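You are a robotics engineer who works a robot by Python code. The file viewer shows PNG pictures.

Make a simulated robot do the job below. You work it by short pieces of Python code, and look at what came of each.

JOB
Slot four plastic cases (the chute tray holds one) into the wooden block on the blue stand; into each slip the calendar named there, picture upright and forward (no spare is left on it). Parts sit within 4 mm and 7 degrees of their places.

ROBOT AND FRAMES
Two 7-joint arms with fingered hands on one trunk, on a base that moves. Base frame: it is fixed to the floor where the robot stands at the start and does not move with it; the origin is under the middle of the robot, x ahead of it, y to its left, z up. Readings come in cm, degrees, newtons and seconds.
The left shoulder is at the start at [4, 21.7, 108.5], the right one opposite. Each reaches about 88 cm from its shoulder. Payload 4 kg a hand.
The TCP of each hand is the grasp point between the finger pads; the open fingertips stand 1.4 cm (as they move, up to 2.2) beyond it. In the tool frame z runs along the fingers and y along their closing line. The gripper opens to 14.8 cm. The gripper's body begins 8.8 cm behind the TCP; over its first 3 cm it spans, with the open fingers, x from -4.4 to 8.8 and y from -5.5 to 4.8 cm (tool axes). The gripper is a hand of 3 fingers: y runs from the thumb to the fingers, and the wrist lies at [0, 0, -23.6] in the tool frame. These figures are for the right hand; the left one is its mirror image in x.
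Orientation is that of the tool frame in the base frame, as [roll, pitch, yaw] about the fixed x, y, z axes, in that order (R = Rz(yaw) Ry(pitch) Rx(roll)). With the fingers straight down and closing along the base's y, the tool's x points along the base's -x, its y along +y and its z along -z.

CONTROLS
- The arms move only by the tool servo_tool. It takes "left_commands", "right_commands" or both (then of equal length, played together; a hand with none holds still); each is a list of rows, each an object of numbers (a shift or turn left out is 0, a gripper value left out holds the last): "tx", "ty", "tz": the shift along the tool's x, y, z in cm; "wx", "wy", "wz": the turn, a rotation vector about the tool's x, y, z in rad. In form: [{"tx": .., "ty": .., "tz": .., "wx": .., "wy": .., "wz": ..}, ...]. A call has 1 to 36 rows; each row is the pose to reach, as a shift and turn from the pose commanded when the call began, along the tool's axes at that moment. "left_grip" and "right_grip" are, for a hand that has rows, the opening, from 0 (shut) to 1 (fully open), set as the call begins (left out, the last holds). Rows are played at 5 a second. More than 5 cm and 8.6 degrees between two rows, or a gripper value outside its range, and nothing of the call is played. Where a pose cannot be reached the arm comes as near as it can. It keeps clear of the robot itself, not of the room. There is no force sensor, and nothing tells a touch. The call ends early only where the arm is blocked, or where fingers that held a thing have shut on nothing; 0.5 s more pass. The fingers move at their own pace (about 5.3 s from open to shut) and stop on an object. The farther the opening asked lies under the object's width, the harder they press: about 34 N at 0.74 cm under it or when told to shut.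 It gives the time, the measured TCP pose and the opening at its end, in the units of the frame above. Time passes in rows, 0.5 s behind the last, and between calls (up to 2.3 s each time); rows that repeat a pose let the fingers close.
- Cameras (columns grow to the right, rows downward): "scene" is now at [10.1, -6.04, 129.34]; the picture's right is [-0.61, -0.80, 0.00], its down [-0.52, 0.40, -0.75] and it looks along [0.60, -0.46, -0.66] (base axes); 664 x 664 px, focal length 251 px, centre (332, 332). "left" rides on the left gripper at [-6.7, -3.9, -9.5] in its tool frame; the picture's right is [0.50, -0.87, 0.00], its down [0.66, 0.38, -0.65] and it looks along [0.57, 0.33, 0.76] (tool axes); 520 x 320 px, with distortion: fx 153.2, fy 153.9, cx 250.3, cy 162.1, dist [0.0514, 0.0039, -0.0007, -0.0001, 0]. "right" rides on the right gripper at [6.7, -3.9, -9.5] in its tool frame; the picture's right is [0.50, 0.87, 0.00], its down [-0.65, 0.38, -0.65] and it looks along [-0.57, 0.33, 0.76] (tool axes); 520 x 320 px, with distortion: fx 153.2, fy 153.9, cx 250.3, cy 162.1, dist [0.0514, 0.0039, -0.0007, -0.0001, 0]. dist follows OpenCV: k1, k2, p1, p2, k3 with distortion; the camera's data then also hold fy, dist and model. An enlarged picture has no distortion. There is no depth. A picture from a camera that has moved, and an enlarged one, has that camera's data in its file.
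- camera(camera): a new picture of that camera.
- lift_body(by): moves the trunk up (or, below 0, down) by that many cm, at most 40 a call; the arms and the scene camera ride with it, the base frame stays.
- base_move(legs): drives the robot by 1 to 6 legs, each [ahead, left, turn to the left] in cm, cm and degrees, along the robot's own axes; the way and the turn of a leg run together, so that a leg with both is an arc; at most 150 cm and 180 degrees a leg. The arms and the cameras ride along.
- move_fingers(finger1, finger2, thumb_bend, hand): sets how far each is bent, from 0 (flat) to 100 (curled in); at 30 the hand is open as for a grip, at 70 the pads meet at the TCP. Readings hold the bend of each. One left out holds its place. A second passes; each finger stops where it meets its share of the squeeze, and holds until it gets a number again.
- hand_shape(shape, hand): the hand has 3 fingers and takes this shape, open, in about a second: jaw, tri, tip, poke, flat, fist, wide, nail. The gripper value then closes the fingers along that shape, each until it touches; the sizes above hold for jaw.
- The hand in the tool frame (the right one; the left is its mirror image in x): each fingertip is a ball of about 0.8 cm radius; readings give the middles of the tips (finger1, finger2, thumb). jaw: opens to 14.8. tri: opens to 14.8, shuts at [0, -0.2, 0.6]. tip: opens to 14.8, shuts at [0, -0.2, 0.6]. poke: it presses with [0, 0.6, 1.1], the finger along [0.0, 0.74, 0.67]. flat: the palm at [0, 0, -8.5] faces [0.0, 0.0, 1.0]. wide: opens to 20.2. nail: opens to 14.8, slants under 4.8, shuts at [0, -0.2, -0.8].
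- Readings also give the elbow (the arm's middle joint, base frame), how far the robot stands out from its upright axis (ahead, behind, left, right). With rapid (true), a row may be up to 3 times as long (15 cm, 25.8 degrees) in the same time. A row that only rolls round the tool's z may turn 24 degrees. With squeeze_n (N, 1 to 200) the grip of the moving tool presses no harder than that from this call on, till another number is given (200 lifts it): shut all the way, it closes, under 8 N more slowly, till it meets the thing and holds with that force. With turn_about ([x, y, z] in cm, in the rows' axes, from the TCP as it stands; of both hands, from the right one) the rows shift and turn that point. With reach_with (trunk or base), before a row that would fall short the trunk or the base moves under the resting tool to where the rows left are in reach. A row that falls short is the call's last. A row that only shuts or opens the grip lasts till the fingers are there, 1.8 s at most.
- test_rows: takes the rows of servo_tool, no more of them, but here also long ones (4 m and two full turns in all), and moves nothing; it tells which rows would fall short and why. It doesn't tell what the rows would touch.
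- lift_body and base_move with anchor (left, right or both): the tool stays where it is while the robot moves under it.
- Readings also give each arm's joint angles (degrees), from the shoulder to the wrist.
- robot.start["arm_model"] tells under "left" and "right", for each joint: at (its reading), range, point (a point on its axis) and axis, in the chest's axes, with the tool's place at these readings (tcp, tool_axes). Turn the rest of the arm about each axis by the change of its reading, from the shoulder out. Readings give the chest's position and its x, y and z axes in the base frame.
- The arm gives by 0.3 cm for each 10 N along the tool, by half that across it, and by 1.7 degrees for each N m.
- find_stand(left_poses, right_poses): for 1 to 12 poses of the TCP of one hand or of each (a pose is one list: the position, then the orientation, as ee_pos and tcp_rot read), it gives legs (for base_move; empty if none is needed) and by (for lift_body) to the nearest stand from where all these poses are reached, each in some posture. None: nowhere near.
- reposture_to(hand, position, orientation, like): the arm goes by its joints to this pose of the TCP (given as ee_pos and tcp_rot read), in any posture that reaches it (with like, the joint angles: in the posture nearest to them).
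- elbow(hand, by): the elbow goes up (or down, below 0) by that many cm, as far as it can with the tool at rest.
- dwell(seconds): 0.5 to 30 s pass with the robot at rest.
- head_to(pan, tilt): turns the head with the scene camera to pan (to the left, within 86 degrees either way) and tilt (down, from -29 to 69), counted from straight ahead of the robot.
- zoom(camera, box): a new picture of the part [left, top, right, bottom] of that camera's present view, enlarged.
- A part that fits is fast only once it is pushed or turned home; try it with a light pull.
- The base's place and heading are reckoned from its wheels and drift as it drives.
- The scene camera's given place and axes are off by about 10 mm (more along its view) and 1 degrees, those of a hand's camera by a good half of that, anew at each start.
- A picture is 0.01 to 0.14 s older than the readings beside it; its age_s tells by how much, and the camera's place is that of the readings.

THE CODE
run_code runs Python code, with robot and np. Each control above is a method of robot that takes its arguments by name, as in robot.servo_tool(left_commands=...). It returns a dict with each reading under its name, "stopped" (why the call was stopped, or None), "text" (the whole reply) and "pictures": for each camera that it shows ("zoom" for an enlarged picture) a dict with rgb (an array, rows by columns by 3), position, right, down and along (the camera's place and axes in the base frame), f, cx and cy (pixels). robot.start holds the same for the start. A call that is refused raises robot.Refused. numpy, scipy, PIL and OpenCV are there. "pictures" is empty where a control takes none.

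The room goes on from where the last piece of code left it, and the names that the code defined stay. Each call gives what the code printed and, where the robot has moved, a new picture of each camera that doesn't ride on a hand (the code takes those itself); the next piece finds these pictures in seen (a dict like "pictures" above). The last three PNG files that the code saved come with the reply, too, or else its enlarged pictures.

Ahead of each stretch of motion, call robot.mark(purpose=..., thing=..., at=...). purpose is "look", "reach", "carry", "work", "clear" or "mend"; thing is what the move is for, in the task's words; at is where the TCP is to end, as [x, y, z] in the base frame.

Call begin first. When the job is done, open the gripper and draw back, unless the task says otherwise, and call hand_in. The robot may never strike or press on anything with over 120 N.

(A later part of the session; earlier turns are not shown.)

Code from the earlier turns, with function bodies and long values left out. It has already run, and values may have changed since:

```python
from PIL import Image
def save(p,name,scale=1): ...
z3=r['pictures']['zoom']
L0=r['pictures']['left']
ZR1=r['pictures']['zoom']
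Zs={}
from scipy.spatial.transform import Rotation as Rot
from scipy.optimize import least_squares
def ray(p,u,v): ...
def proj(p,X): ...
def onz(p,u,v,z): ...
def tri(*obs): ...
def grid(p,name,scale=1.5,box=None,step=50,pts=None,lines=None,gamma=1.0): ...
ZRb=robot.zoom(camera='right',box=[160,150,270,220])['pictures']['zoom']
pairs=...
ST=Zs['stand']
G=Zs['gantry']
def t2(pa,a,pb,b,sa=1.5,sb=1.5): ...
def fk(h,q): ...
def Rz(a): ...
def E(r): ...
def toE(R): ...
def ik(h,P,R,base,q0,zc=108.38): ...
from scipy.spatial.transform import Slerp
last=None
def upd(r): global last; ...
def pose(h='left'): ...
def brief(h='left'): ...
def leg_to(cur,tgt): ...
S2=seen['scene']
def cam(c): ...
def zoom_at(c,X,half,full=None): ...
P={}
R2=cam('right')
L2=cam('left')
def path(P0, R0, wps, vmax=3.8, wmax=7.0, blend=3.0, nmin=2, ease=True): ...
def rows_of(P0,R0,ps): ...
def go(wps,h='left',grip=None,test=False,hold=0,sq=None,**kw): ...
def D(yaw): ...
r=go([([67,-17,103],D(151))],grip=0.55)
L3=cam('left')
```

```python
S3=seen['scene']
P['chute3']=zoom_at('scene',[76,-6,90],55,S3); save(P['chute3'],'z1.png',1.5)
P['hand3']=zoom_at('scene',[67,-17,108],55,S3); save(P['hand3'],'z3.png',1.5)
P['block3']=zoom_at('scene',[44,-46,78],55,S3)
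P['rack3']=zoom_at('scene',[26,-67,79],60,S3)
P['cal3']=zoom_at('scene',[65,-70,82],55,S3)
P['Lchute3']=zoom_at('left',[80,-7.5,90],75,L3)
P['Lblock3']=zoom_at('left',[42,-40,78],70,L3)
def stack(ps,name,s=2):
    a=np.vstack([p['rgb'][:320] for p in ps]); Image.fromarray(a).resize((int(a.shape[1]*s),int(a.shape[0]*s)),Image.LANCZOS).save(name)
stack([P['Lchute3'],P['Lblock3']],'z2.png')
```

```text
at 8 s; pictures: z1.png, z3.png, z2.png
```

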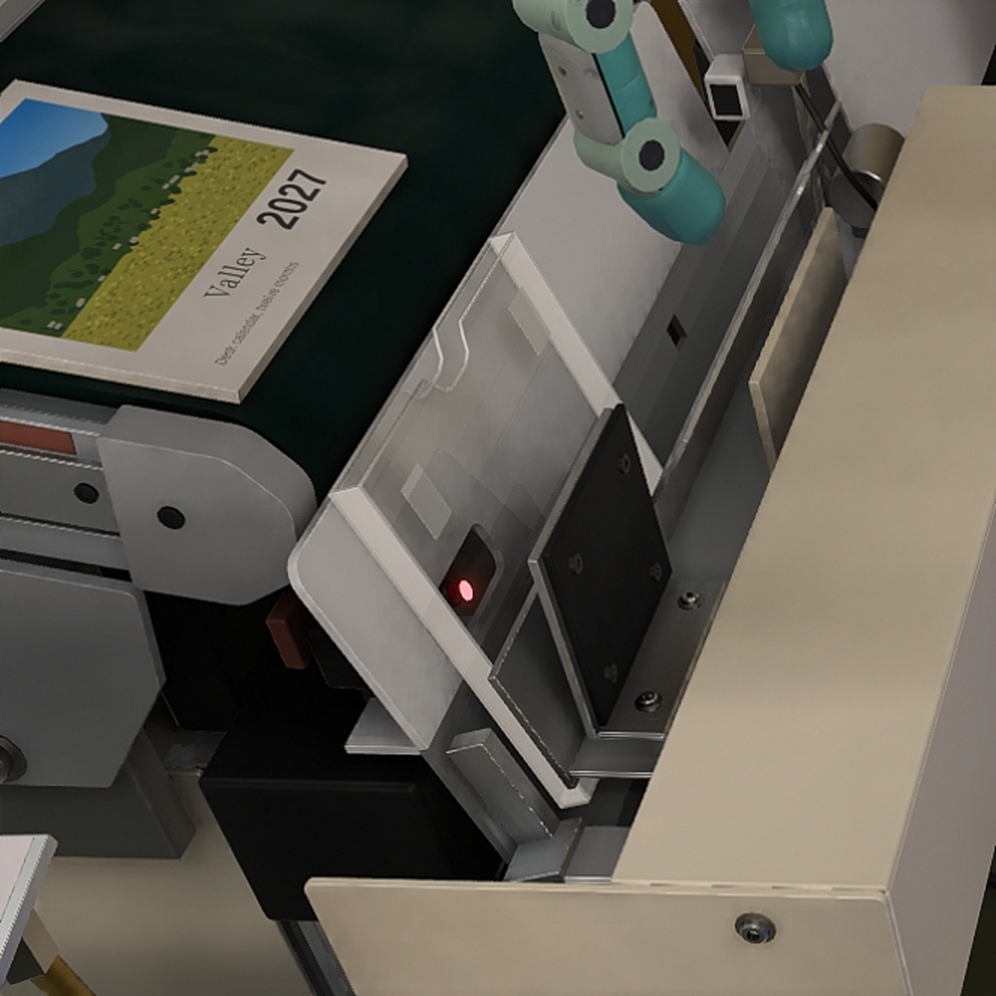

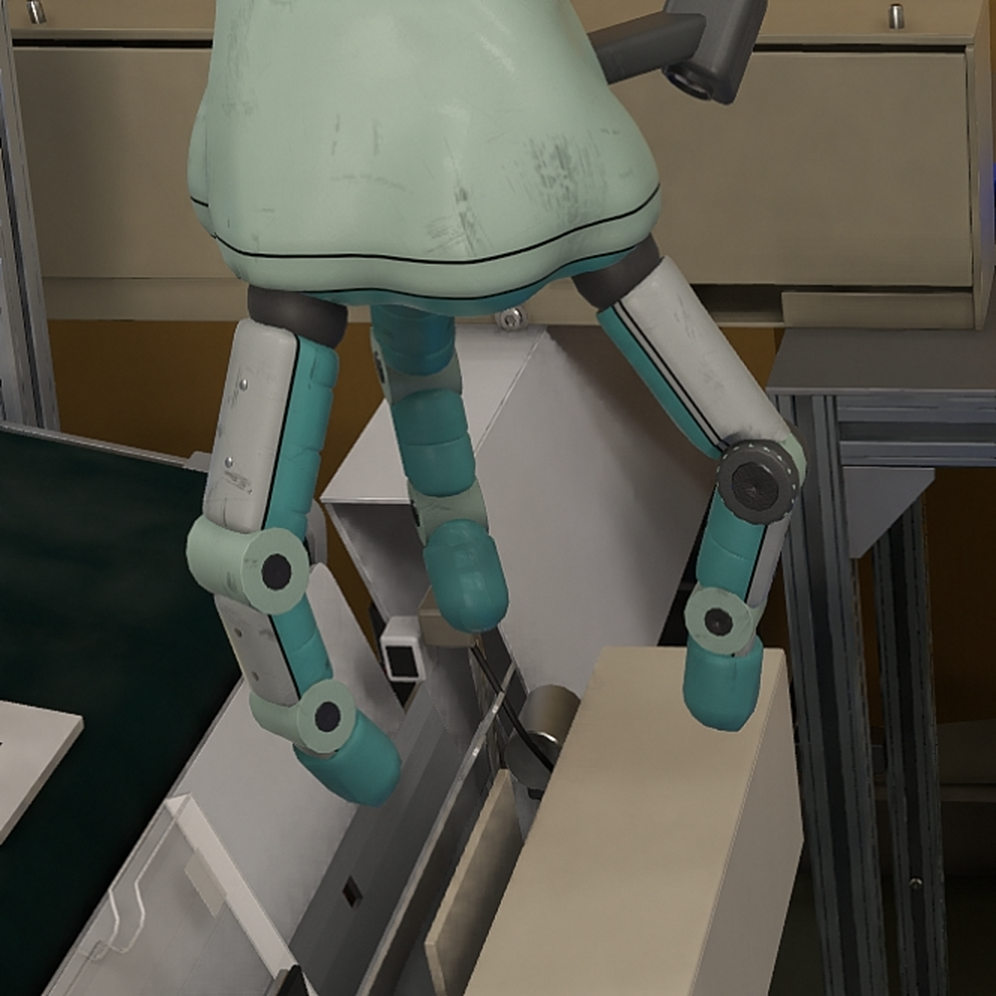

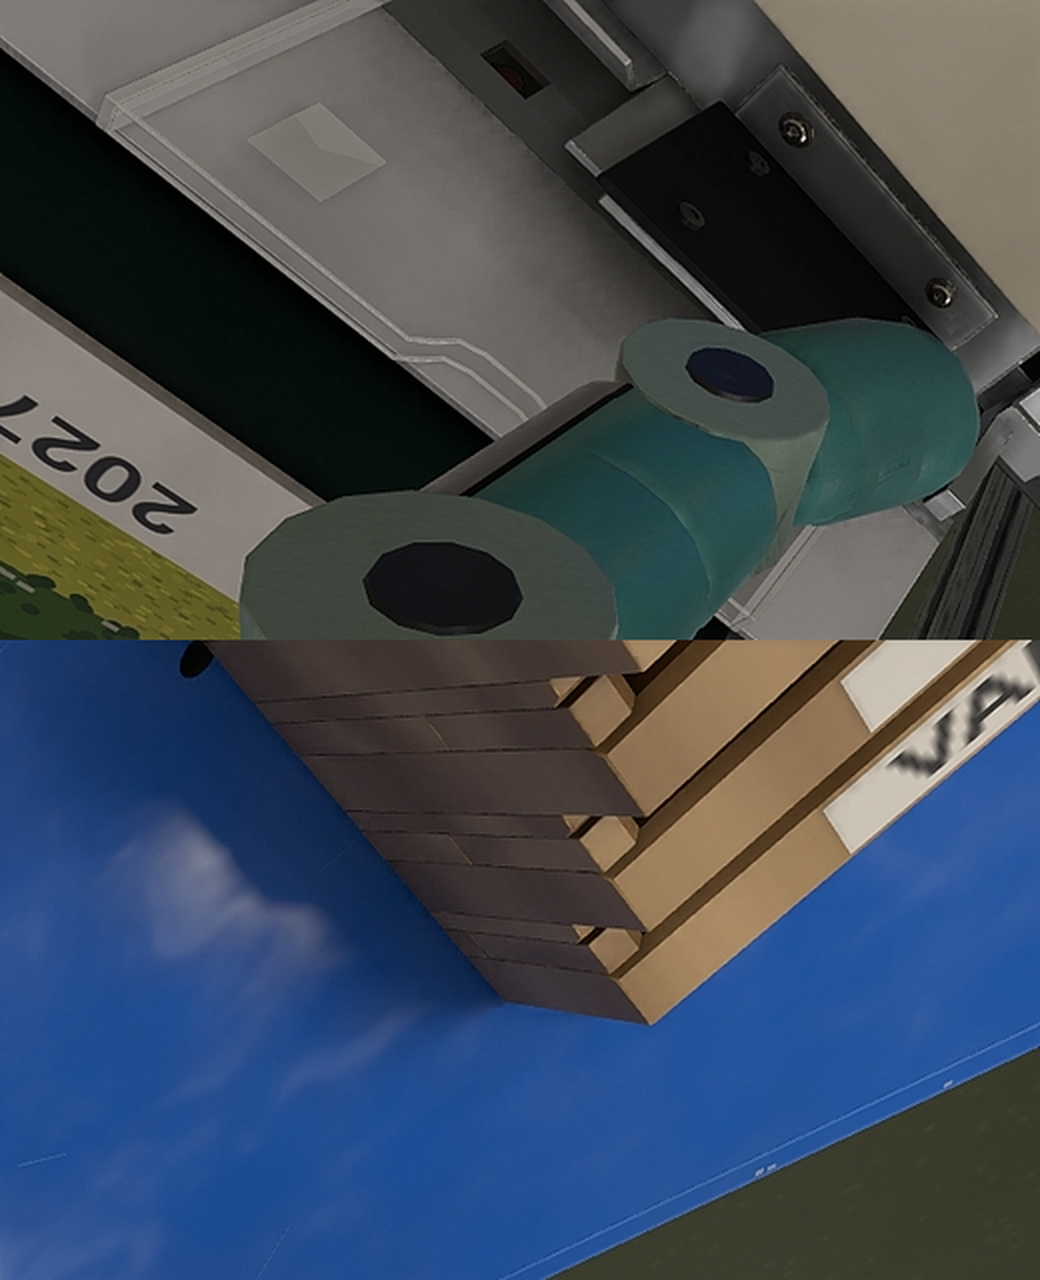

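```python
for k,p,c in (('block0',Zs['block'],'scene'),('Rblock0',ZRb,'right'),('chute1',Zs['chute'],'scene'),('conv0',z3,'scene'),('gantry1',G,'scene'),('Rrack0',ZR1,'right'),('rack0',Zs['rack'],'scene'),('cal0',Zs['cal'],'scene'),('stand0',ST,'scene')):
    p['cam']=c; p['stand']=0; P[k]=p
for k,p in P.items(): p.setdefault('stand',1)
OBS={}
def add(pic,s,off=(0,0),sig=1.0,**pts):
    for n,(u,v) in pts.items(): OBS[(pic,n)]=((u-off[0])/s,(v-off[1])/s,sig)
add('block0',1.5,**{k:v[0] for k,v in pairs.items()}); add('Rblock0',2,**{k:v[1] for k,v in pairs.items()})
add('block0',1.5,l1FL=(581,701),l1BL=(546,666),l1FR=(777,567),l1BR=(737,537),l2FL=(489,571),l2BL=(453,538),l2FR=(685,445),l2BR=(646,418),l3FL=(399,444),l3BL=(365,413),l3FR=(597,327),l3BR=(560,302),l4FL=(311,321),l4BL=(279,293),l4FR=(511,213),l4BR=(475,189))
add('Rblock0',2,l1FL=(627,243),l1BL=(611,270),l1FR=(411,163),l1BR=(397,190),l2FL=(577,347),l2BL=(561,371),l2FR=(361,273),l2BR=(348,297),l3FL=(528,447),l3BL=(513,469),l3FR=(314,379),l3BR=(303,401),l4FL=(482,544),l4BL=(468,564),l4FR=(269,482),l4BR=(258,502))
add('block2',1.5,botFL=(400,899),t1FL=(432,815),t1FR=(923,617),t2FL=(356,648),t2FR=(843,466),t3FL=(283,488),t4FL=(213,334),t4FR=(690,179),t4BL=(138,239),t4BR=(600,94),
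    l1FL=(552,759),l1BL=(518,711),l1FR=(809,656),l1BR=(769,613),l2FL=(475,597),l2BL=(443,554),l2FR=(729,501),l3FL=(403,441),l3BL=(371,400),l4FL=(332,290),l4BL=(302,252),l4FR=(580,209),l4BR=(545,175))
add('Lblock2',2,t1FL=(887,438),t2FL=(731,404),t3FL=(549,364),t4FL=(331,316),t4BL=(132,252),l1FL=(910,281),l1BL=(853,261),l2FL=(741,231),l2BL=(677,206),l3FL=(541,169),l3BL=(468,142),l4FL=(299,96),l4BL=(216,65))
add('Rblock2',2,off=(0,640),botFL=(678,711),t1FL=(695,805),t2FL=(709,897),t3FL=(723,990),t4FL=(738,1085),t4BL=(742,1123),l1FL=(599,818),l1BL=(603,836),l1FR=(395,841),l1BR=(399,859),l4FL=(647,1095),l4BL=(650,1110),l4FR=(451,1112),l4BR=(454,1126))
add('Lblock3',2,off=(0,640),botFL=(506,1001),t1FL=(651,1025),t2FL=(648,932),t3FL=(645,817),l1FL=(851,853),l1BL=(822,809),l2FL=(872,732),l2BL=(841,681))
add('chute1',1.5,sc1=(478,655),sc2=(555,580),led=(380,484),calNR=(318,232),calFR=(540,71),rdot=(203,318),dot2=(148,269),cNTb=(340,352),cNTf=(372,356),cNBf=(368,717),cNBb=(343,712),cFTb=(563,177),gscrew=(179,920))
add('conv0',1.5,sc1=(757,591),sc2=(768,546),led=(665,554),rdot=(520,542),dot2=(475,537),cNBf=(727,644),calNL=(306,476),calFL=(407,364),gscrew2=(827,673))
add('gantry1',1.5,calNL=(354,635),calFL=(505,549))
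add('chute3',1.5,sc1=(649,701),sc2=(689,600),led=(466,590),calNR=(238,389),calFR=(406,154),calFL=(17,81),rdot=(172,517),dot2=(86,493),cNTb=(331,494),cNTf=(361,487),cNBf=(590,802),cNBb=(565,807),cFTb=(489,238),cFTf=(513,233),gscrew2=(755,927),h1=(624,463),h2=(656,571),sqh=(676,330),blkT=(622,404))
add('Lchute3',2,sc1=(940,292),sc2=(796,130),h1=(692,214),h2=(758,162),cFTb=(96,124),cFTf=(106,94),blkT=(598,178))
add('rack2',1.5,r1NL=(559,574),r1NR=(605,577),r1FL=(305,172),r1FR=(339,173),r2NL=(730,578),r2NR=(774,583),r3NL=(901,587),r3NR=(945,588),r3FL=(585,180),r3FR=(622,181),rkNLb=(288,844),rkNRb=(723,857),rkNRt=(806,801),rkNLt=(354,788),rkFRt=(496,345))
add('Rrack2',2,r1NL=(701,384),r1NR=(677,382),r1FL=(643,537),r1FR=(622,535),r2NL=(589,373),r2NR=(564,371),r3NL=(473,361),r3NR=(448,359),r3FL=(446,519),r3FR=(424,517),rkNLb=(738,75),rkNRb=(447,39),rkNRt=(434,113),rkNLt=(736,149),rkFRt=(408,315))
add('rack0',1,r1FL=(316,165)); add('Rrack0',2,r1FL=(350,409),rkNLb=(565,210),rkNRb=(417,57),r1NL=(486,305))
KNOWN={}
def tipw(rd,i,h='left'): return np.array(rd[h+'_ee_pos'])+E(rd[h+'_tcp_rot'])@np.array(rd[h+'_fingertips'][i])
for i,uv in enumerate([(475,598),(365,770),(719,695)]):
    KNOWN['tip3_%d'%i]=tipw(P['hand3']['read'],i); add('hand3',1.5,sig=3,**{'tip3_%d'%i:uv})
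def blockpt(n,b):
    W,dx,dz,h1,dl,lw,lf,lb=b
    if n.startswith('bot'): return np.array([0,W/2 if n[-1]=='L' else -W/2,0])
    i=int(n[1])-1; sgn=1 if n[-1]=='L' else -1
    if n[0]=='t': return np.array([i*dx+(dl if n[2]=='B' else 0),sgn*W/2,h1+i*dz])
    return np.array([i*dx+(lb if n[2]=='B' else lf),sgn*lw/2,h1+i*dz+0.02])
import re
isblock=lambda n: re.match(r'^(botF[LR]|[tl][1-4][FB][LR])$',n) is not None
CAL={c:np.zeros(6) for c in ('scene','left','right')}
def corr(p,cal=None,st=None,shot=None):
    c=CAL[p['cam']] if cal is None else cal
    R=np.array([p['right'],p['down'],p['along']]).T; U,_,Vt=np.linalg.svd(R); R=U@Vt
    pos=np.array(p['position'])+R@c[:3]; R=R@Rot.from_rotvec(np.radians(c[3:])).as_matrix()
    if shot is not None: pos=pos+shot[:3]; R=Rot.from_rotvec(np.radians(shot[3:])).as_matrix()@R
    if st is not None: Rs=Rz(st[2]); pos=Rs@pos+[st[0],st[1],0]; R=Rs@R
    q=dict(p); q.update(position=pos,right=R[:,0],down=R[:,1],along=R[:,2]); return q
BLK=np.array([36.1,-46.2,72.8,0.3]); BDIM=np.array([16.4,4.25,2.0,4.2,4.2,8.6,0.2,1.7]); FREE={}; STD={}; SHOT={}
def shotid(p): return (p['cam'],)+tuple(np.round(p['position'],2))
def BA(ref,verbose=True):
    global BLK,BDIM
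    from scipy.sparse import lil_matrix
    cnt={}
    for (pic,n) in OBS: cnt.setdefault(n,[]).append(pic)
    free=[n for n in cnt if not isblock(n) and n not in KNOWN and len({shotid(P[k]) for k in cnt[n]})>1]
    obs=[(pic,n) for (pic,n) in OBS if isblock(n) or n in KNOWN or n in free]
    pics=sorted({o[0] for o in obs}); shots=sorted({shotid(P[k]) for k in pics}); stands=sorted({P[k]['stand'] for k in pics}-{ref})
    x0=[];idx={}
    def reg(key,v): idx[key]=slice(len(x0),len(x0)+len(v)); x0.extend(v)
    for c in CAL: reg(c,CAL[c])
    reg('BLK',BLK); reg('BDIM',BDIM)
    for s in stands: reg(('st',s),np.zeros(3))
    for s in shots: reg(s,np.zeros(6))
    for n in free: reg(('p',n),tri(*[(corr(P[k]),)+OBS[(k,n)][:2] for k in cnt[n]])[0])
    bypic={k:[n for (pic,n) in obs if pic==k] for k in pics}
    def res(x,detail=False):
        out=[];det=[]; blk=x[idx['BLK']]; Rb=Rz(blk[3]); bd=x[idx['BDIM']]
        for k in pics:
            p=P[k]; st=x[idx[('st',p['stand'])]] if p['stand']!=ref else np.zeros(3)
            q=corr(p,x[idx[p['cam']]],st,x[idx[shotid(p)]])
            X=[blk[:3]+Rb@blockpt(n,bd) if isblock(n) else (Rz(st[2])@KNOWN[n]+[st[0],st[1],0] if n in KNOWN else x[idx[('p',n)]]) for n in bypic[k]]
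            o=np.array([OBS[(k,n)] for n in bypic[k]]); e=proj(q,X)-o[:,:2]; out.append((e/(0.7*o[:,2:3])).ravel()); det.append((k,bypic[k],e))
        if detail: return det
        out.append(x[idx['scene']]/[.7,.7,1.1,.7,.7,.7])
        for c in ('left','right'): out.append(x[idx[c]]/[.4,.4,.6,.4,.4,.4])
        for s in stands: out.append(x[idx[('st',s)]]/[2,2,1.5])
        for s in shots: out.append(x[idx[s]]/[.05,.05,.05,.07,.07,.07])
        return np.concatenate(out)
    s=least_squares(res,np.array(x0),loss='soft_l1',f_scale=2.0,max_nfev=25); x=s.x
    sd=np.sqrt(np.diag(np.linalg.pinv(s.jac.T@s.jac)))
    for c in CAL: CAL[c]=x[idx[c]].copy(); print(c,CAL[c],'+-',sd[idx[c]])
    BLK=x[idx['BLK']].copy(); BDIM=x[idx['BDIM']].copy(); print('BLK',BLK,sd[idx['BLK']],'BDIM',BDIM)
    STD.clear(); STD[ref]=np.zeros(3)
    for st in stands: STD[st]=x[idx[('st',st)]].copy(); print('stand',st,STD[st])
    for sh in shots: SHOT[sh]=x[idx[sh]].copy()
    for n in free:
        FREE[n]=x[idx[('p',n)]].copy()
        if verbose: print(n,FREE[n],sd[idx[('p',n)]])
    for k,ns,e in res(x,True):
        m=np.linalg.norm(e,axis=1); print(k,'rms %.2f'%np.sqrt((m**2).mean()),[(n,round(v,1)) for n,v in zip(ns,m) if v>1.8],SHOT[shotid(P[k])])
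def cp(k):
    p=P[k] if isinstance(k,str) else k
    return corr(p,None,STD.get(p.get('stand',STAND)),SHOT.get(shotid(p)))
STAND=1
BA(1)
```

```text
scene [ 0.07 -0.13  0.83 -0.96  0.04 -0.01] +- [0.11 0.13 0.14 0.11 0.11 0.09]
left [-0.43  0.07 -0.07 -0.12 -0.79  0.1 ] +- [0.16 0.19 0.11 0.18 0.12 0.12]
right [-0.06  0.21  0.51  0.15 -0.46 -0.17] +- [0.22 0.18 0.17 0.12 0.14 0.11]
BLK [ 35.84 -46.49  72.11   0.09] [0.17 0.14 0.2  0.11] BDIM [16.34  4.21  1.98  4.33  4.15  8.5   0.16  1.76]
stand 0 [-0.05  0.01 -0.43]
sc1 [73.47 -8.47 81.83] [0.23 0.07 0.17]
sc2 [ 78.17 -10.63  81.81] [0.24 0.08 0.17]
led [78.34 -4.25 84.04] [0.75 0.08 0.5 ]
calNR [79.21 -0.21 91.85] [0.73 0.1  0.41]
calFR [92.04 -6.25 91.92] [0.96 0.09 0.44]
rdot [76.86  2.46 89.67] [0.71 0.12 0.43]
dot2 [77.78  4.43 90.45] [0.73 0.14 0.43]
cNTb [77.03 -1.74 89.22] [0.71 0.09 0.43]
cNTf [76.57 -2.64 89.54] [0.7  0.08 0.43]
cNBf [74.18 -5.86 77.88] [0.71 0.07 0.57]
cNBb [74.48 -5.09 77.66] [0.72 0.08 0.58]
cFTb [87.5  -7.84 90.71] [0.28 0.09 0.16]
calNL [84.01 10.72 94.33] [1.03 0.23 0.49]
calFL [98.01  4.9  93.8 ] [1.16 0.19 0.48]
gscrew2 [64.19 -9.66 80.06] [2.24 0.08 2.14]
cFTf [87.09 -8.74 90.96] [0.27 0.08 0.16]
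h1 [78.52 -9.95 87.18] [0.24 0.07 0.16]
h2 [78.5  -9.95 83.02] [0.24 0.07 0.17]
blkT [ 80.05 -10.37  88.33] [0.24 0.07 0.16]
r1NL [ 21.85 -58.01  85.23] [0.16 0.18 0.18]
r1NR [ 21.3  -58.8   85.39] [0.16 0.19 0.18]
r1FL [ 34.65 -63.95  85.28] [0.18 0.2  0.18]
r1FR [ 34.19 -64.75  85.34] [0.18 0.21 0.18]
r2NL [ 20.07 -61.83  85.3 ] [0.16 0.2  0.18]
r2NR [ 19.53 -62.61  85.4 ] [0.16 0.2  0.18]
r3NL [ 18.23 -65.66  85.26] [0.16 0.22 0.18]
r3NR [ 17.76 -66.47  85.39] [0.16 0.22 0.18]
r3FL [ 31.12 -71.56  85.26] [0.19 0.23 0.18]
r3FR [ 30.6  -72.37  85.37] [0.19 0.23 0.18]
rkNLb [ 21.02 -56.69  72.17] [0.16 0.18 0.22]
rkNRb [ 15.69 -68.01  72.45] [0.16 0.22 0.22]
rkNRt [ 15.74 -67.97  76.06] [0.16 0.23 0.21]
rkNLt [ 21.02 -56.71  75.84] [0.16 0.18 0.21]
rkFRt [ 30.7  -74.89  75.99] [0.19 0.25 0.21]
Lblock2 rms 0.50 [] [-0.03 -0.    0.01 -0.02  0.04  0.04]
Lblock3 rms 0.52 [] [ 0.04  0.02 -0.01  0.04 -0.04 -0.06]
Lchute3 rms 0.72 [] [ 0.04  0.02 -0.01  0.04 -0.04 -0.06]
Rblock0 rms 0.62 [] [ 0.01 -0.02  0.   -0.02 -0.03 -0.03]
Rblock2 rms 1.07 [('t2FL', np.float64(2.2)), ('t3FL', np.float64(2.4))] [ 0.02  0.02 -0.01  0.02 -0.    0.03]
Rrack0 rms 0.61 [] [-0.01 -0.01  0.01 -0.02  0.01 -0.01]
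Rrack2 rms 0.62 [] [ 0.02  0.02 -0.01  0.02 -0.    0.03]
block0 rms 0.86 [] [-0.01  0.02 -0.01 -0.    0.03 -0.01]
block2 rms 0.92 [] [ 0.   -0.01  0.01  0.01  0.01  0.03]
chute1 rms 3.20 [('sc1', np.float64(6.2)), ('sc2', np.float64(5.7)), ('cFTb', np.float64(6.9))] [ 0.01  0.    0.03  0.01 -0.02  0.02]
chute3 rms 1.25 [('sc1', np.float64(2.5)), ('calFR', np.float64(2.0)), ('cFTb', np.float64(3.1))] [ 0.01 -0.01 -0.01  0.01 -0.01 -0.05]
conv0 rms 2.69 [('cNBf', np.float64(7.7)), ('gscrew2', np.float64(1.9))] [-0.01  0.02 -0.01 -0.    0.03 -0.01]
gantry1 rms 0.98 [] [ 0.01  0.    0.03  0.01 -0.02  0.02]
hand3 rms 3.60 [('tip3_1', np.float64(5.8)), ('tip3_2', np.float64(2.3))] [ 0.01 -0.01 -0.01  0.01 -0.01 -0.05]
rack0 rms 0.59 [] [-0.01  0.02 -0.01 -0.    0.03 -0.01]
rack2 rms 0.30 [] [ 0.   -0.01  0.01  0.01  0.01  0.03]
at 8 s; pictures: none, as the robot has not moved
```

```python
del OBS[('conv0','cNBf')]
go([([78.7,-10.1,95],D(155.5)),([78.7,-10.1,90.2],D(155.5)),([79.8,-7.6,97.7],D(155.5)),([72,-8,102],D(155.5))],test=True,blend=0)
robot.mark(purpose='reach',thing='plastic case in the chute tray',at=[78.7,-10.1,95])
r=upd(robot.move_fingers(finger1=20,finger2=20,thumb_bend=40,hand='left')); brief()
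r=go([([78.6,-10.3,95],D(155.5))],sq=10)
L4=cam('left'); save(L4,'z1.png',2)
```

```text
13 every row is in reach
left fingertips at the last pose, as now bent (base frame): [[76.9, -7.5, 101.4], [69.2, -4.0, 101.5], [70.1, -12.3, 101.5]]
t 9.6 pos [66.9, -16.97, 103.02] rot [-180.0, 0.2, 151.0] w 12.03 bend [22.0, 22.0, 36.0] tips [[-7.9, 4.61, 0.17], [7.86, 4.63, 0.07], [-0.05, -6.42, 0.56]] 
  q [122.3, 40.5, -115.1, 71.0, -105.6, 116.4, -88.9] elb [54.12, 8.3, 122.92] base [2.68, -3.7, -42.7] chest [3.17, -3.86, 108.44]
8 rows; err [0.11 0.22 0.24] [-0.23  0.22 -0.1 ]
t 11.6 pos [78.71, -10.08, 95.24] rot [-179.7, -0.1, 155.4] w 11.75 bend [21.0, 21.0, 38.0] tips [[-8.06, 4.56, -0.06], [8.06, 4.54, -0.02], [0.02, -5.94, 0.53]] 
  q [110.6, 41.1, -118.5, 44.6, -104.5, 110.6, -107.8] elb [56.13, 6.99, 117.58] base [2.68, -3.7, -42.7] chest [3.21, -3.84, 108.44]
at 12 s; pictures: scene, z1.png
```

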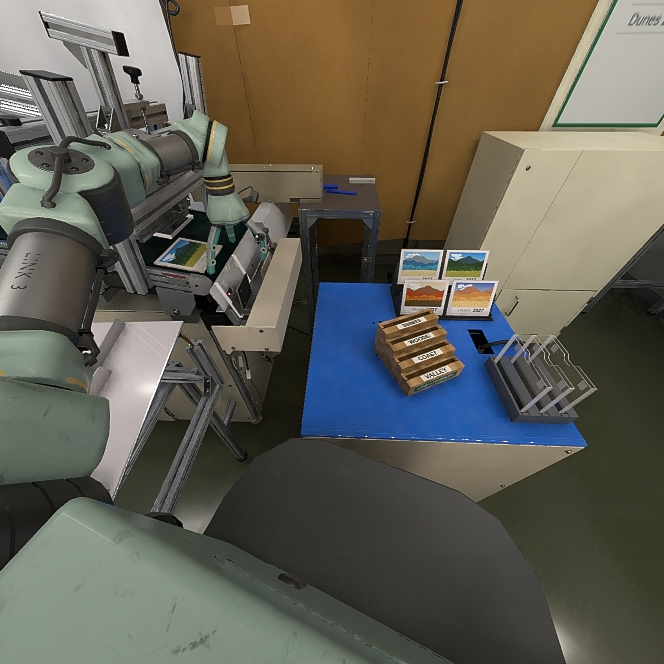

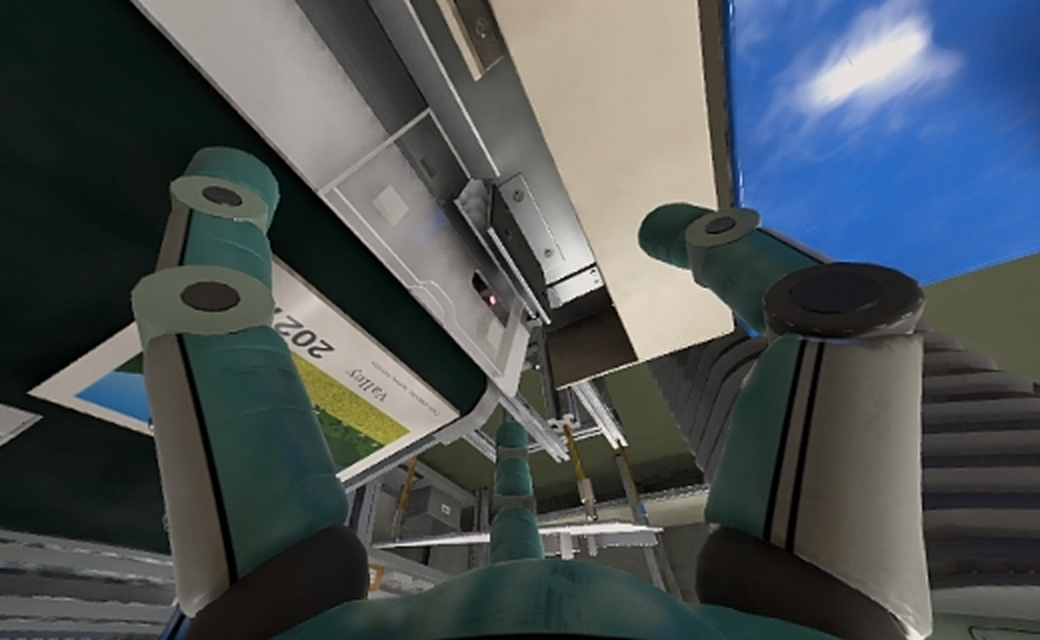

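```python
S4=seen['scene']
def shot(name,c,X,half,full=None):
    z=zoom_at(c,X,half,full); z['stand']=STAND; P[name]=z; return z
a=shot('L4far','left',[86,-8.5,88],55,L4); b=shot('L4near','left',[75,-4,88],55,L4); c=shot('L4mid','left',[77,-9,83],55,L4)
stack([a,b],'z1.png'); save(c,'z2.png',2)
save(shot('chute4','scene',[79,-6,92],55,S4),'z3.png',1.5)
```

```text
at 12 s; pictures: z1.png, z2.png, z3.png
```

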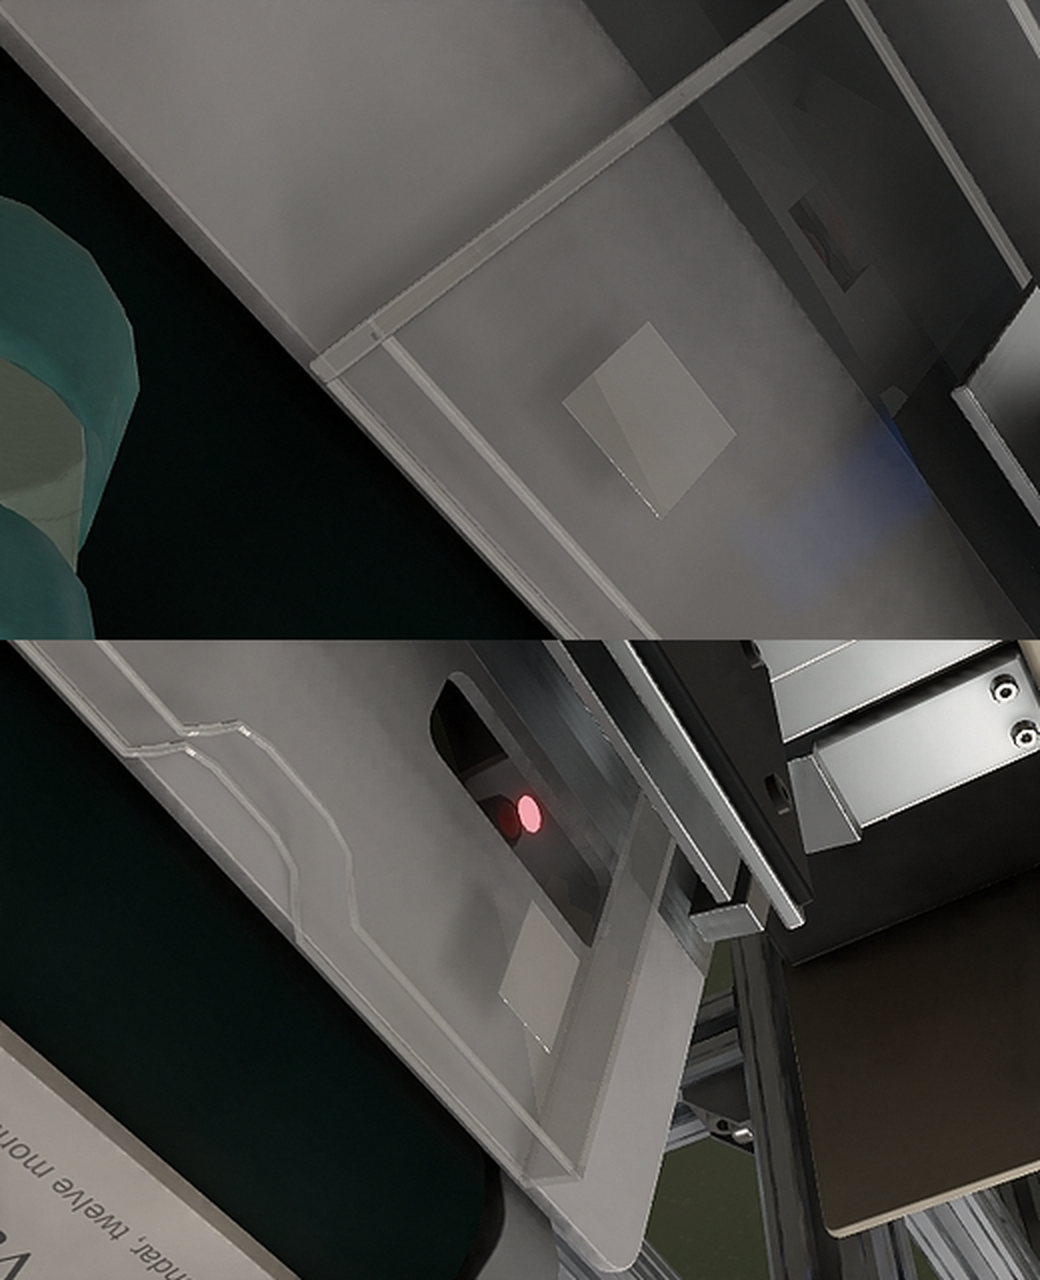

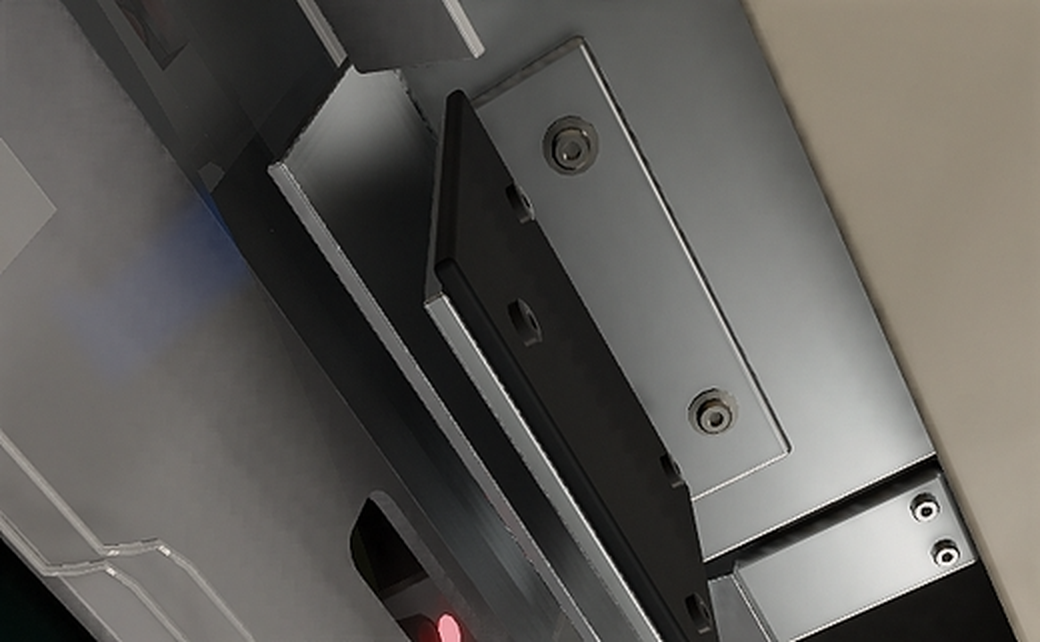

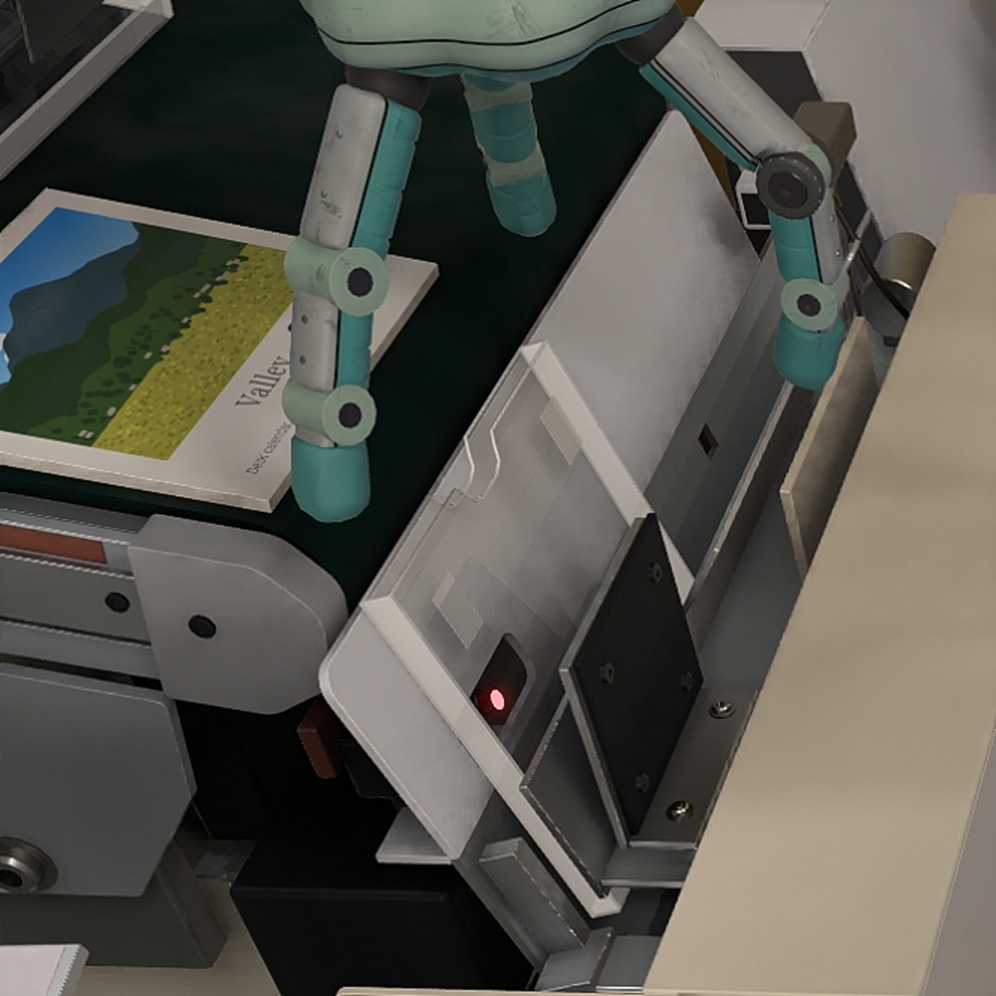

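```python
add('L4far',2,cFTb=(310,362),cFTf=(370,320),fpF=(955,391),tabF1=(563,402),tabF2=(660,519),tabF3=(737,433),tabF4=(649,322))
add('L4near',2,off=(0,640),cNTb=(524,1187),cNTf=(584,1178),led=(529,813),plk=(705,976),fpN=(728,899),blkN=(797,925),ntF=(181,734),ntN=(355,926))
add('L4mid',2,sc1=(714,412),sc2=(571,147),h1=(525,322),h2=(521,202),blkT=(447,262),fpF=(274,167))
add('Lchute3',2,fpF=(567,145),tabF1=(248,139),tabF2=(321,202),tabF3=(387,161),tabF4=(319,102),ntF=(409,340))
add('chute4',1.5,sc1=(681,810),sc2=(722,709),led=(497,699),cNTb=(362,603),cNTf=(392,596),cFTb=(521,347),cFTf=(545,342),plk=(453,860),fpN=(522,788),blkN=(565,671),h1=(657,573),h2=(688,680),blkT=(654,513),tabF1=(541,421),tabF3=(583,449))
del OBS[('chute4','tabF1')]; del OBS[('chute4','tabF3')]
for i,uv in enumerate([(526,208),(332,484),(807,358)]):
    KNOWN['tip4_%d'%i]=tipw(P['chute4']['read'],i); add('chute4',1.5,sig=3,**{'tip4_%d'%i:uv})
for k in [k for k in OBS if k[0] in('chute1','gantry1','conv0')]: del OBS[k]
BA(1)
a=np.radians(-24.5); M=np.array([[np.cos(a),np.sin(a),0],[-np.sin(a),np.cos(a),0],[0,0,1]])
for n in 'cFTb cFTf cNTb cNTf ntF plk fpF fpN blkN blkT led tabF1 tabF2 tabF3 tabF4 sc1 sc2'.split(): print(n,M@FREE[n])
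```

```text
scene [ 0.22 -0.18  0.59 -0.97 -0.08  0.04] +- [0.12 0.13 0.15 0.11 0.11 0.09]
left [-0.33  0.29 -0.08 -0.03 -0.84  0.08] +- [0.16 0.17 0.08 0.16 0.1  0.1 ]
right [-0.09  0.18  0.37  0.1  -0.37 -0.16] +- [0.22 0.17 0.17 0.13 0.13 0.11]
BLK [ 35.77 -46.44  72.25   0.05] [0.17 0.12 0.18 0.11] BDIM [16.33  4.2   1.99  4.33  4.16  8.49  0.16  1.76]
stand 0 [ 0.03  0.05 -0.5 ]
sc1 [73.3  -8.53 82.08] [0.19 0.05 0.14]
sc2 [ 78.   -10.67  82.05] [0.2  0.06 0.14]
led [75.89 -4.34 85.85] [0.19 0.06 0.13]
cNTb [74.19 -1.96 91.13] [0.19 0.05 0.12]
cNTf [73.76 -2.84 91.38] [0.19 0.05 0.12]
cFTb [87.25 -7.92 90.98] [0.22 0.06 0.12]
cFTf [86.86 -8.72 91.19] [0.22 0.06 0.12]
h1 [78.4  -9.9  87.34] [0.2  0.05 0.13]
h2 [78.39 -9.89 83.19] [0.2  0.06 0.14]
blkT [ 79.9  -10.37  88.51] [0.2  0.05 0.12]
r1NL [ 21.78 -57.98  85.34] [0.17 0.16 0.16]
r1NR [ 21.23 -58.78  85.5 ] [0.17 0.17 0.16]
r1FL [ 34.58 -63.92  85.38] [0.19 0.17 0.16]
r1FR [ 34.12 -64.73  85.44] [0.2  0.18 0.16]
r2NL [ 20.   -61.81  85.4 ] [0.17 0.18 0.17]
r2NR [ 19.46 -62.58  85.49] [0.17 0.18 0.17]
r3NL [ 18.16 -65.64  85.35] [0.17 0.2  0.17]
r3NR [ 17.69 -66.45  85.47] [0.17 0.2  0.17]
r3FL [ 31.06 -71.54  85.34] [0.2  0.2  0.17]
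r3FR [ 30.54 -72.35  85.45] [0.2  0.2  0.17]
rkNLb [ 20.97 -56.65  72.27] [0.17 0.17 0.19]
rkNRb [ 15.64 -67.97  72.51] [0.18 0.2  0.2 ]
rkNRt [ 15.69 -67.95  76.12] [0.18 0.21 0.19]
rkNLt [ 20.96 -56.67  75.94] [0.17 0.17 0.19]
rkFRt [ 30.66 -74.87  76.06] [0.21 0.22 0.19]
fpF [81.84 -8.97 85.27] [0.21 0.06 0.15]
tabF1 [85.34 -8.45 90.12] [0.21 0.07 0.14]
tabF2 [84.09 -7.85 90.11] [0.21 0.07 0.13]
tabF3 [83.86 -8.34 88.43] [0.21 0.06 0.14]
tabF4 [85.11 -8.91 88.45] [0.21 0.06 0.14]
plk [70.45 -2.16 84.48] [0.19 0.07 0.14]
fpN [71.84 -4.48 85.39] [0.19 0.06 0.13]
blkN [72.54 -6.61 88.55] [0.19 0.05 0.12]
ntF [81.78 -6.43 91.31] [0.2  0.07 0.13]
L4far rms 0.36 [] [-0.03  0.01  0.04  0.02  0.03 -0.  ]
L4mid rms 0.55 [] [-0.03  0.01  0.04  0.02  0.03 -0.  ]
L4near rms 0.84 [] [-0.03  0.01  0.04  0.02  0.03 -0.  ]
Lblock2 rms 0.48 [] [-0.01 -0.02  0.   -0.04  0.02  0.01]
Lblock3 rms 0.46 [] [ 0.04  0.02 -0.04  0.02 -0.05 -0.02]
Lchute3 rms 0.67 [] [ 0.04  0.02 -0.04  0.02 -0.05 -0.02]
Rblock0 rms 0.63 [] [ 0.01 -0.    0.01 -0.02 -0.05  0.  ]
Rblock2 rms 1.05 [('t2FL', np.float64(2.2)), ('t3FL', np.float64(2.3))] [ 0.01  0.01 -0.02  0.04  0.01 -0.  ]
Rrack0 rms 0.61 [] [-0.01 -0.01  0.01 -0.02  0.01 -0.01]
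Rrack2 rms 0.61 [] [ 0.01  0.01 -0.02  0.04  0.01 -0.  ]
block0 rms 0.83 [] [-0.    0.01  0.    0.01  0.02 -0.01]
block2 rms 0.91 [] [ 0.01  0.01  0.01  0.02 -0.03  0.03]
chute3 rms 0.45 [] [-0.01 -0.    0.    0.02  0.01 -0.04]
chute4 rms 1.85 [('plk', np.float64(2.5)), ('tip4_0', np.float64(3.4)), ('tip4_1', np.float64(3.1)), ('tip4_2', np.float64(4.9))] [-0.   -0.01 -0.01 -0.04  0.    0.02]
hand3 rms 2.82 [('tip3_0', np.float64(3.5)), ('tip3_1', np.float64(2.9))] [-0.01 -0.    0.    0.02  0.01 -0.04]
rack0 rms 0.73 [] [-0.    0.01  0.    0.01  0.02 -0.01]
rack2 rms 0.32 [] [ 0.01  0.01  0.01  0.02 -0.03  0.03]
cFTb [82.68 28.98 90.98]
cFTf [82.66 28.08 91.19]
cNTb [68.32 28.98 91.13]
cNTf [68.29 28.   91.38]
ntF [77.09 28.06 91.31]
plk [65.01 27.25 84.48]
fpF [78.19 25.77 85.27]
fpN [67.23 25.71 85.39]
blkN [68.75 24.06 88.55]
blkT [77.   23.7  88.51]
led [70.85 27.52 85.85]
tabF1 [81.16 27.7  90.12]
tabF2 [79.77 27.73 90.11]
tabF3 [79.77 27.19 88.43]
tabF4 [81.14 27.19 88.45]
sc1 [70.24 22.64 82.08]
sc2 [75.4  22.64 82.05]
at 12 s; pictures: none, as the robot has not moved
```

```python
W=lambda a,n,z: M.T@np.array([a,n,z])
tg=W(75.48,23.1,90.2)
robot.mark(purpose='reach',thing='plastic case in the chute tray',at=tg.tolist())
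r=upd(robot.move_fingers(finger1=16,finger2=16,hand='left')); brief()
r=go([(W(75.48,22.9,92.5),D(155.5)),(tg,D(155.5),0.8)],blend=1)
def tips(h='left'): return np.array([tipw(last,i,h) for i in range(3)])
print(tips()@M.T)
L5=cam('left'); T=tips()
a=shot('L5far','left',T[0],44,L5); b=shot('L5near','left',T[1],44,L5); stack([a,b],'z1.png')
save(shot('chute5','scene',[79,-5,90],55),'z3.png',1.5)
```

```text
t 12.9 pos [78.7, -10.09, 95.26] rot [-179.8, 0.0, 155.4] w 12.12 bend [17.0, 17.0, 35.0] tips [[-8.42, 4.93, -0.22], [8.39, 4.93, -0.2], [0.05, -5.86, 0.46]] 
  q [110.6, 41.2, -118.5, 44.7, -104.6, 110.5, -107.7] elb [56.13, 6.99, 117.58] base [2.68, -3.7, -42.7] chest [3.2, -3.85, 108.44]
6 rows; err [ 0.03 -0.16 -0.25] [ 0.31 -0.03 -0.  ]
t 14.7 pos [78.29, -10.44, 89.95] rot [179.7, -0.1, 155.5] w 11.88 bend [17.0, 17.0, 37.0] tips [[-8.42, 4.93, -0.22], [8.39, 4.93, -0.2], [0.01, -5.55, 0.34]] 
  q [105.6, 43.3, -116.1, 50.1, -104.3, 103.7, -100.7] elb [56.64, 7.75, 115.0] base [2.68, -3.7, -42.7] chest [3.2, -3.84, 108.44]
[[83.99 27.9  90.18]
 [67.18 27.9  90.19]
 [75.56 17.42 89.58]]
at 15 s; pictures: scene, z1.png, z3.png
```

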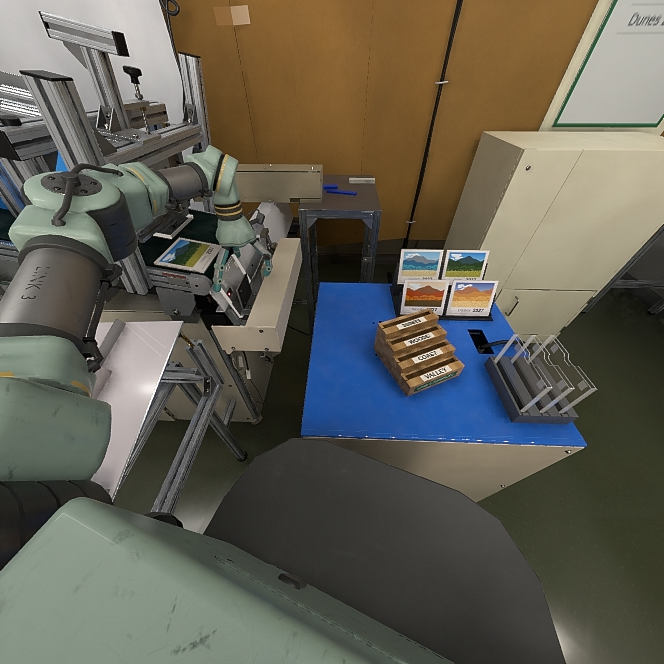

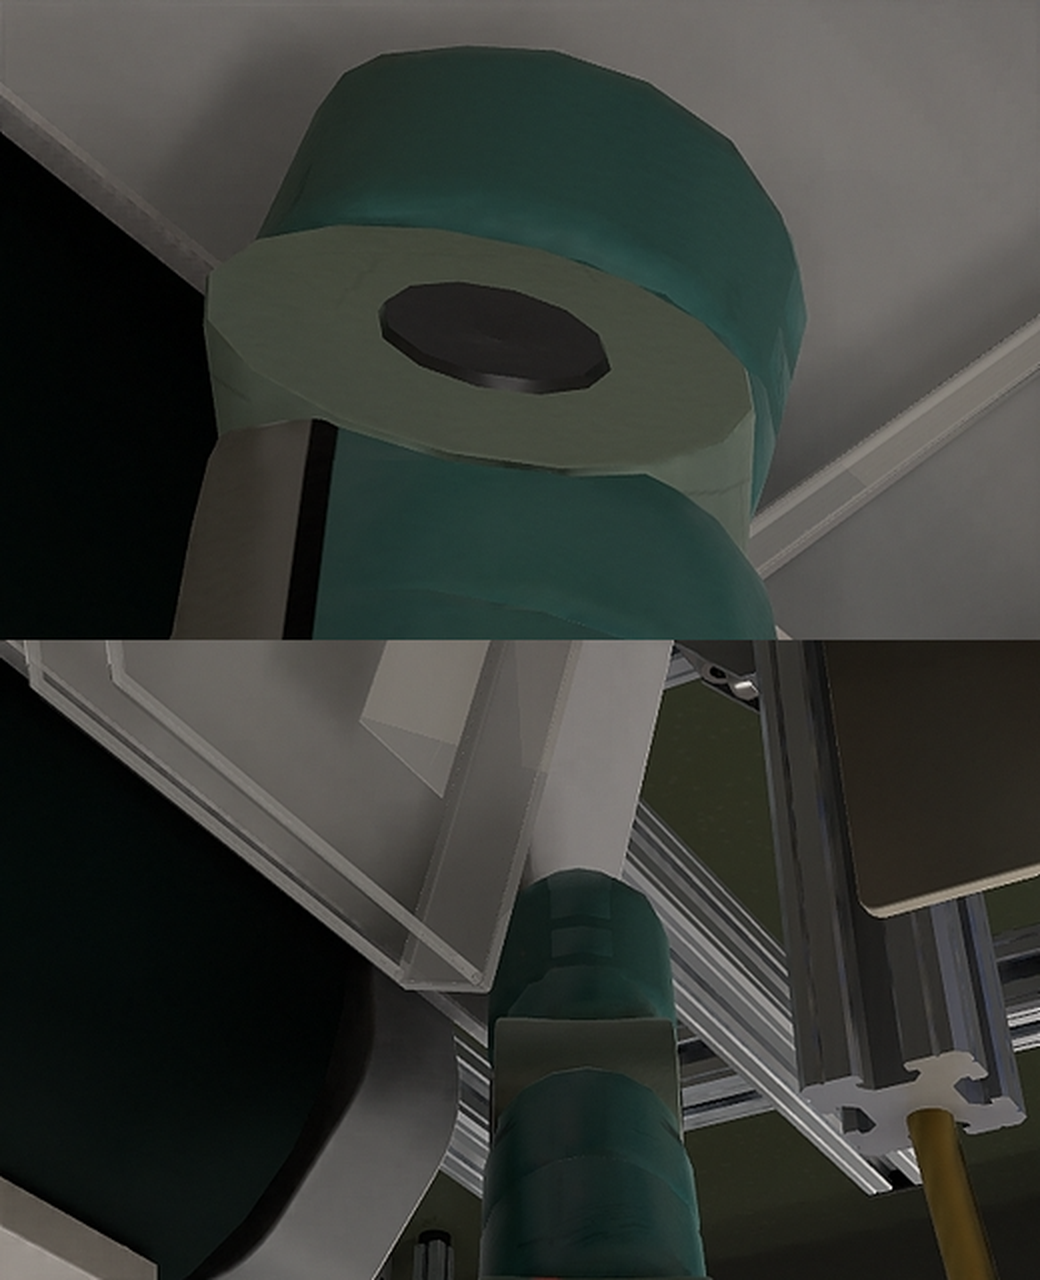

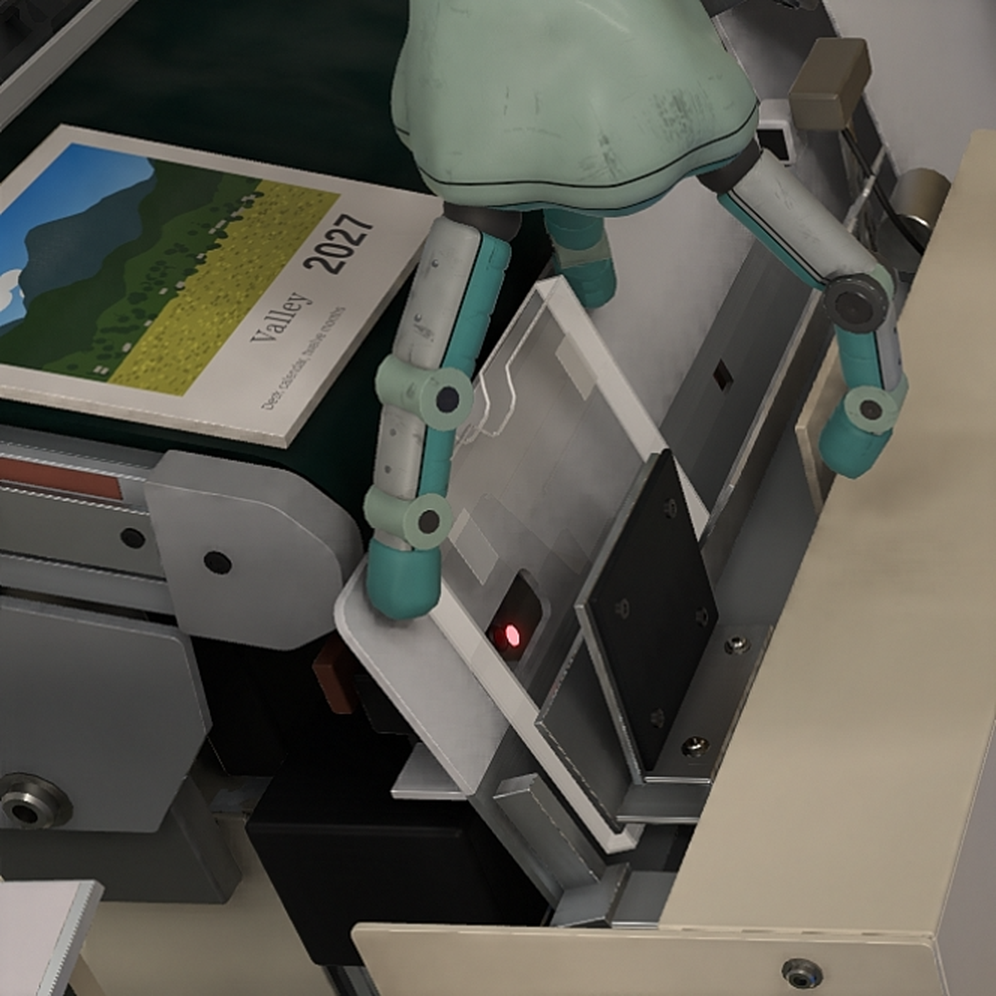

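```python
add('L5near',2,off=(0,640),cNTb=(405,989),cNTf=(490,992))
add('chute5',1.5,sc1=(696,747),sc2=(737,645),led=(512,636),cFTb=(536,283),cFTf=(561,278))
# tool-frame constraints for the left camera
def toolcam(p):
    rd=p['read']; R=E(rd['left_tcp_rot']); t=np.array(rd['left_ee_pos']); q=dict(p)
    q.update(position=R.T@(p['position']-t),right=R.T@p['right'],down=R.T@p['down'],along=R.T@p['along']); return q
for k in ('Lblock2','Lchute3','L4far','L5near'):
    q=toolcam(P[k]); print(k,q['position'],np.round(q['right'],4).tolist(),np.round(q['along'],4).tolist())
q=corr(toolcam(P['L5near'])); print(proj(q,[[8.39,4.93,-0.2],[8.43,4.87,-0.2]])*2+[0,640])
q=corr(toolcam(P['L5far'])); print(proj(q,[[-8.42,4.93,-0.22]])*2)
grid(L0,'z1.png',3,[80,70,450,320])
```

```text
Lblock2 [-6.76 -3.82 -9.5 ] [0.4997, -0.8662, 0.0004] [0.5667, 0.3274, 0.7561]
Lchute3 [-6.81 -4.02 -9.54] [0.5018, -0.8651, -0.002] [0.5665, 0.3269, 0.7564]
L4far [-6.77 -4.13 -9.42] [0.4987, -0.8668, 0.0005] [0.5667, 0.3265, 0.7565]
L5near [-6.92 -3.92 -9.52] [0.4997, -0.8661, -0.0016] [0.5673, 0.326, 0.7564]
[[578.81 932.36]
 [585.82 932.61]]
[[630.21 281.62]]
at 15 s; pictures: z1.png
```

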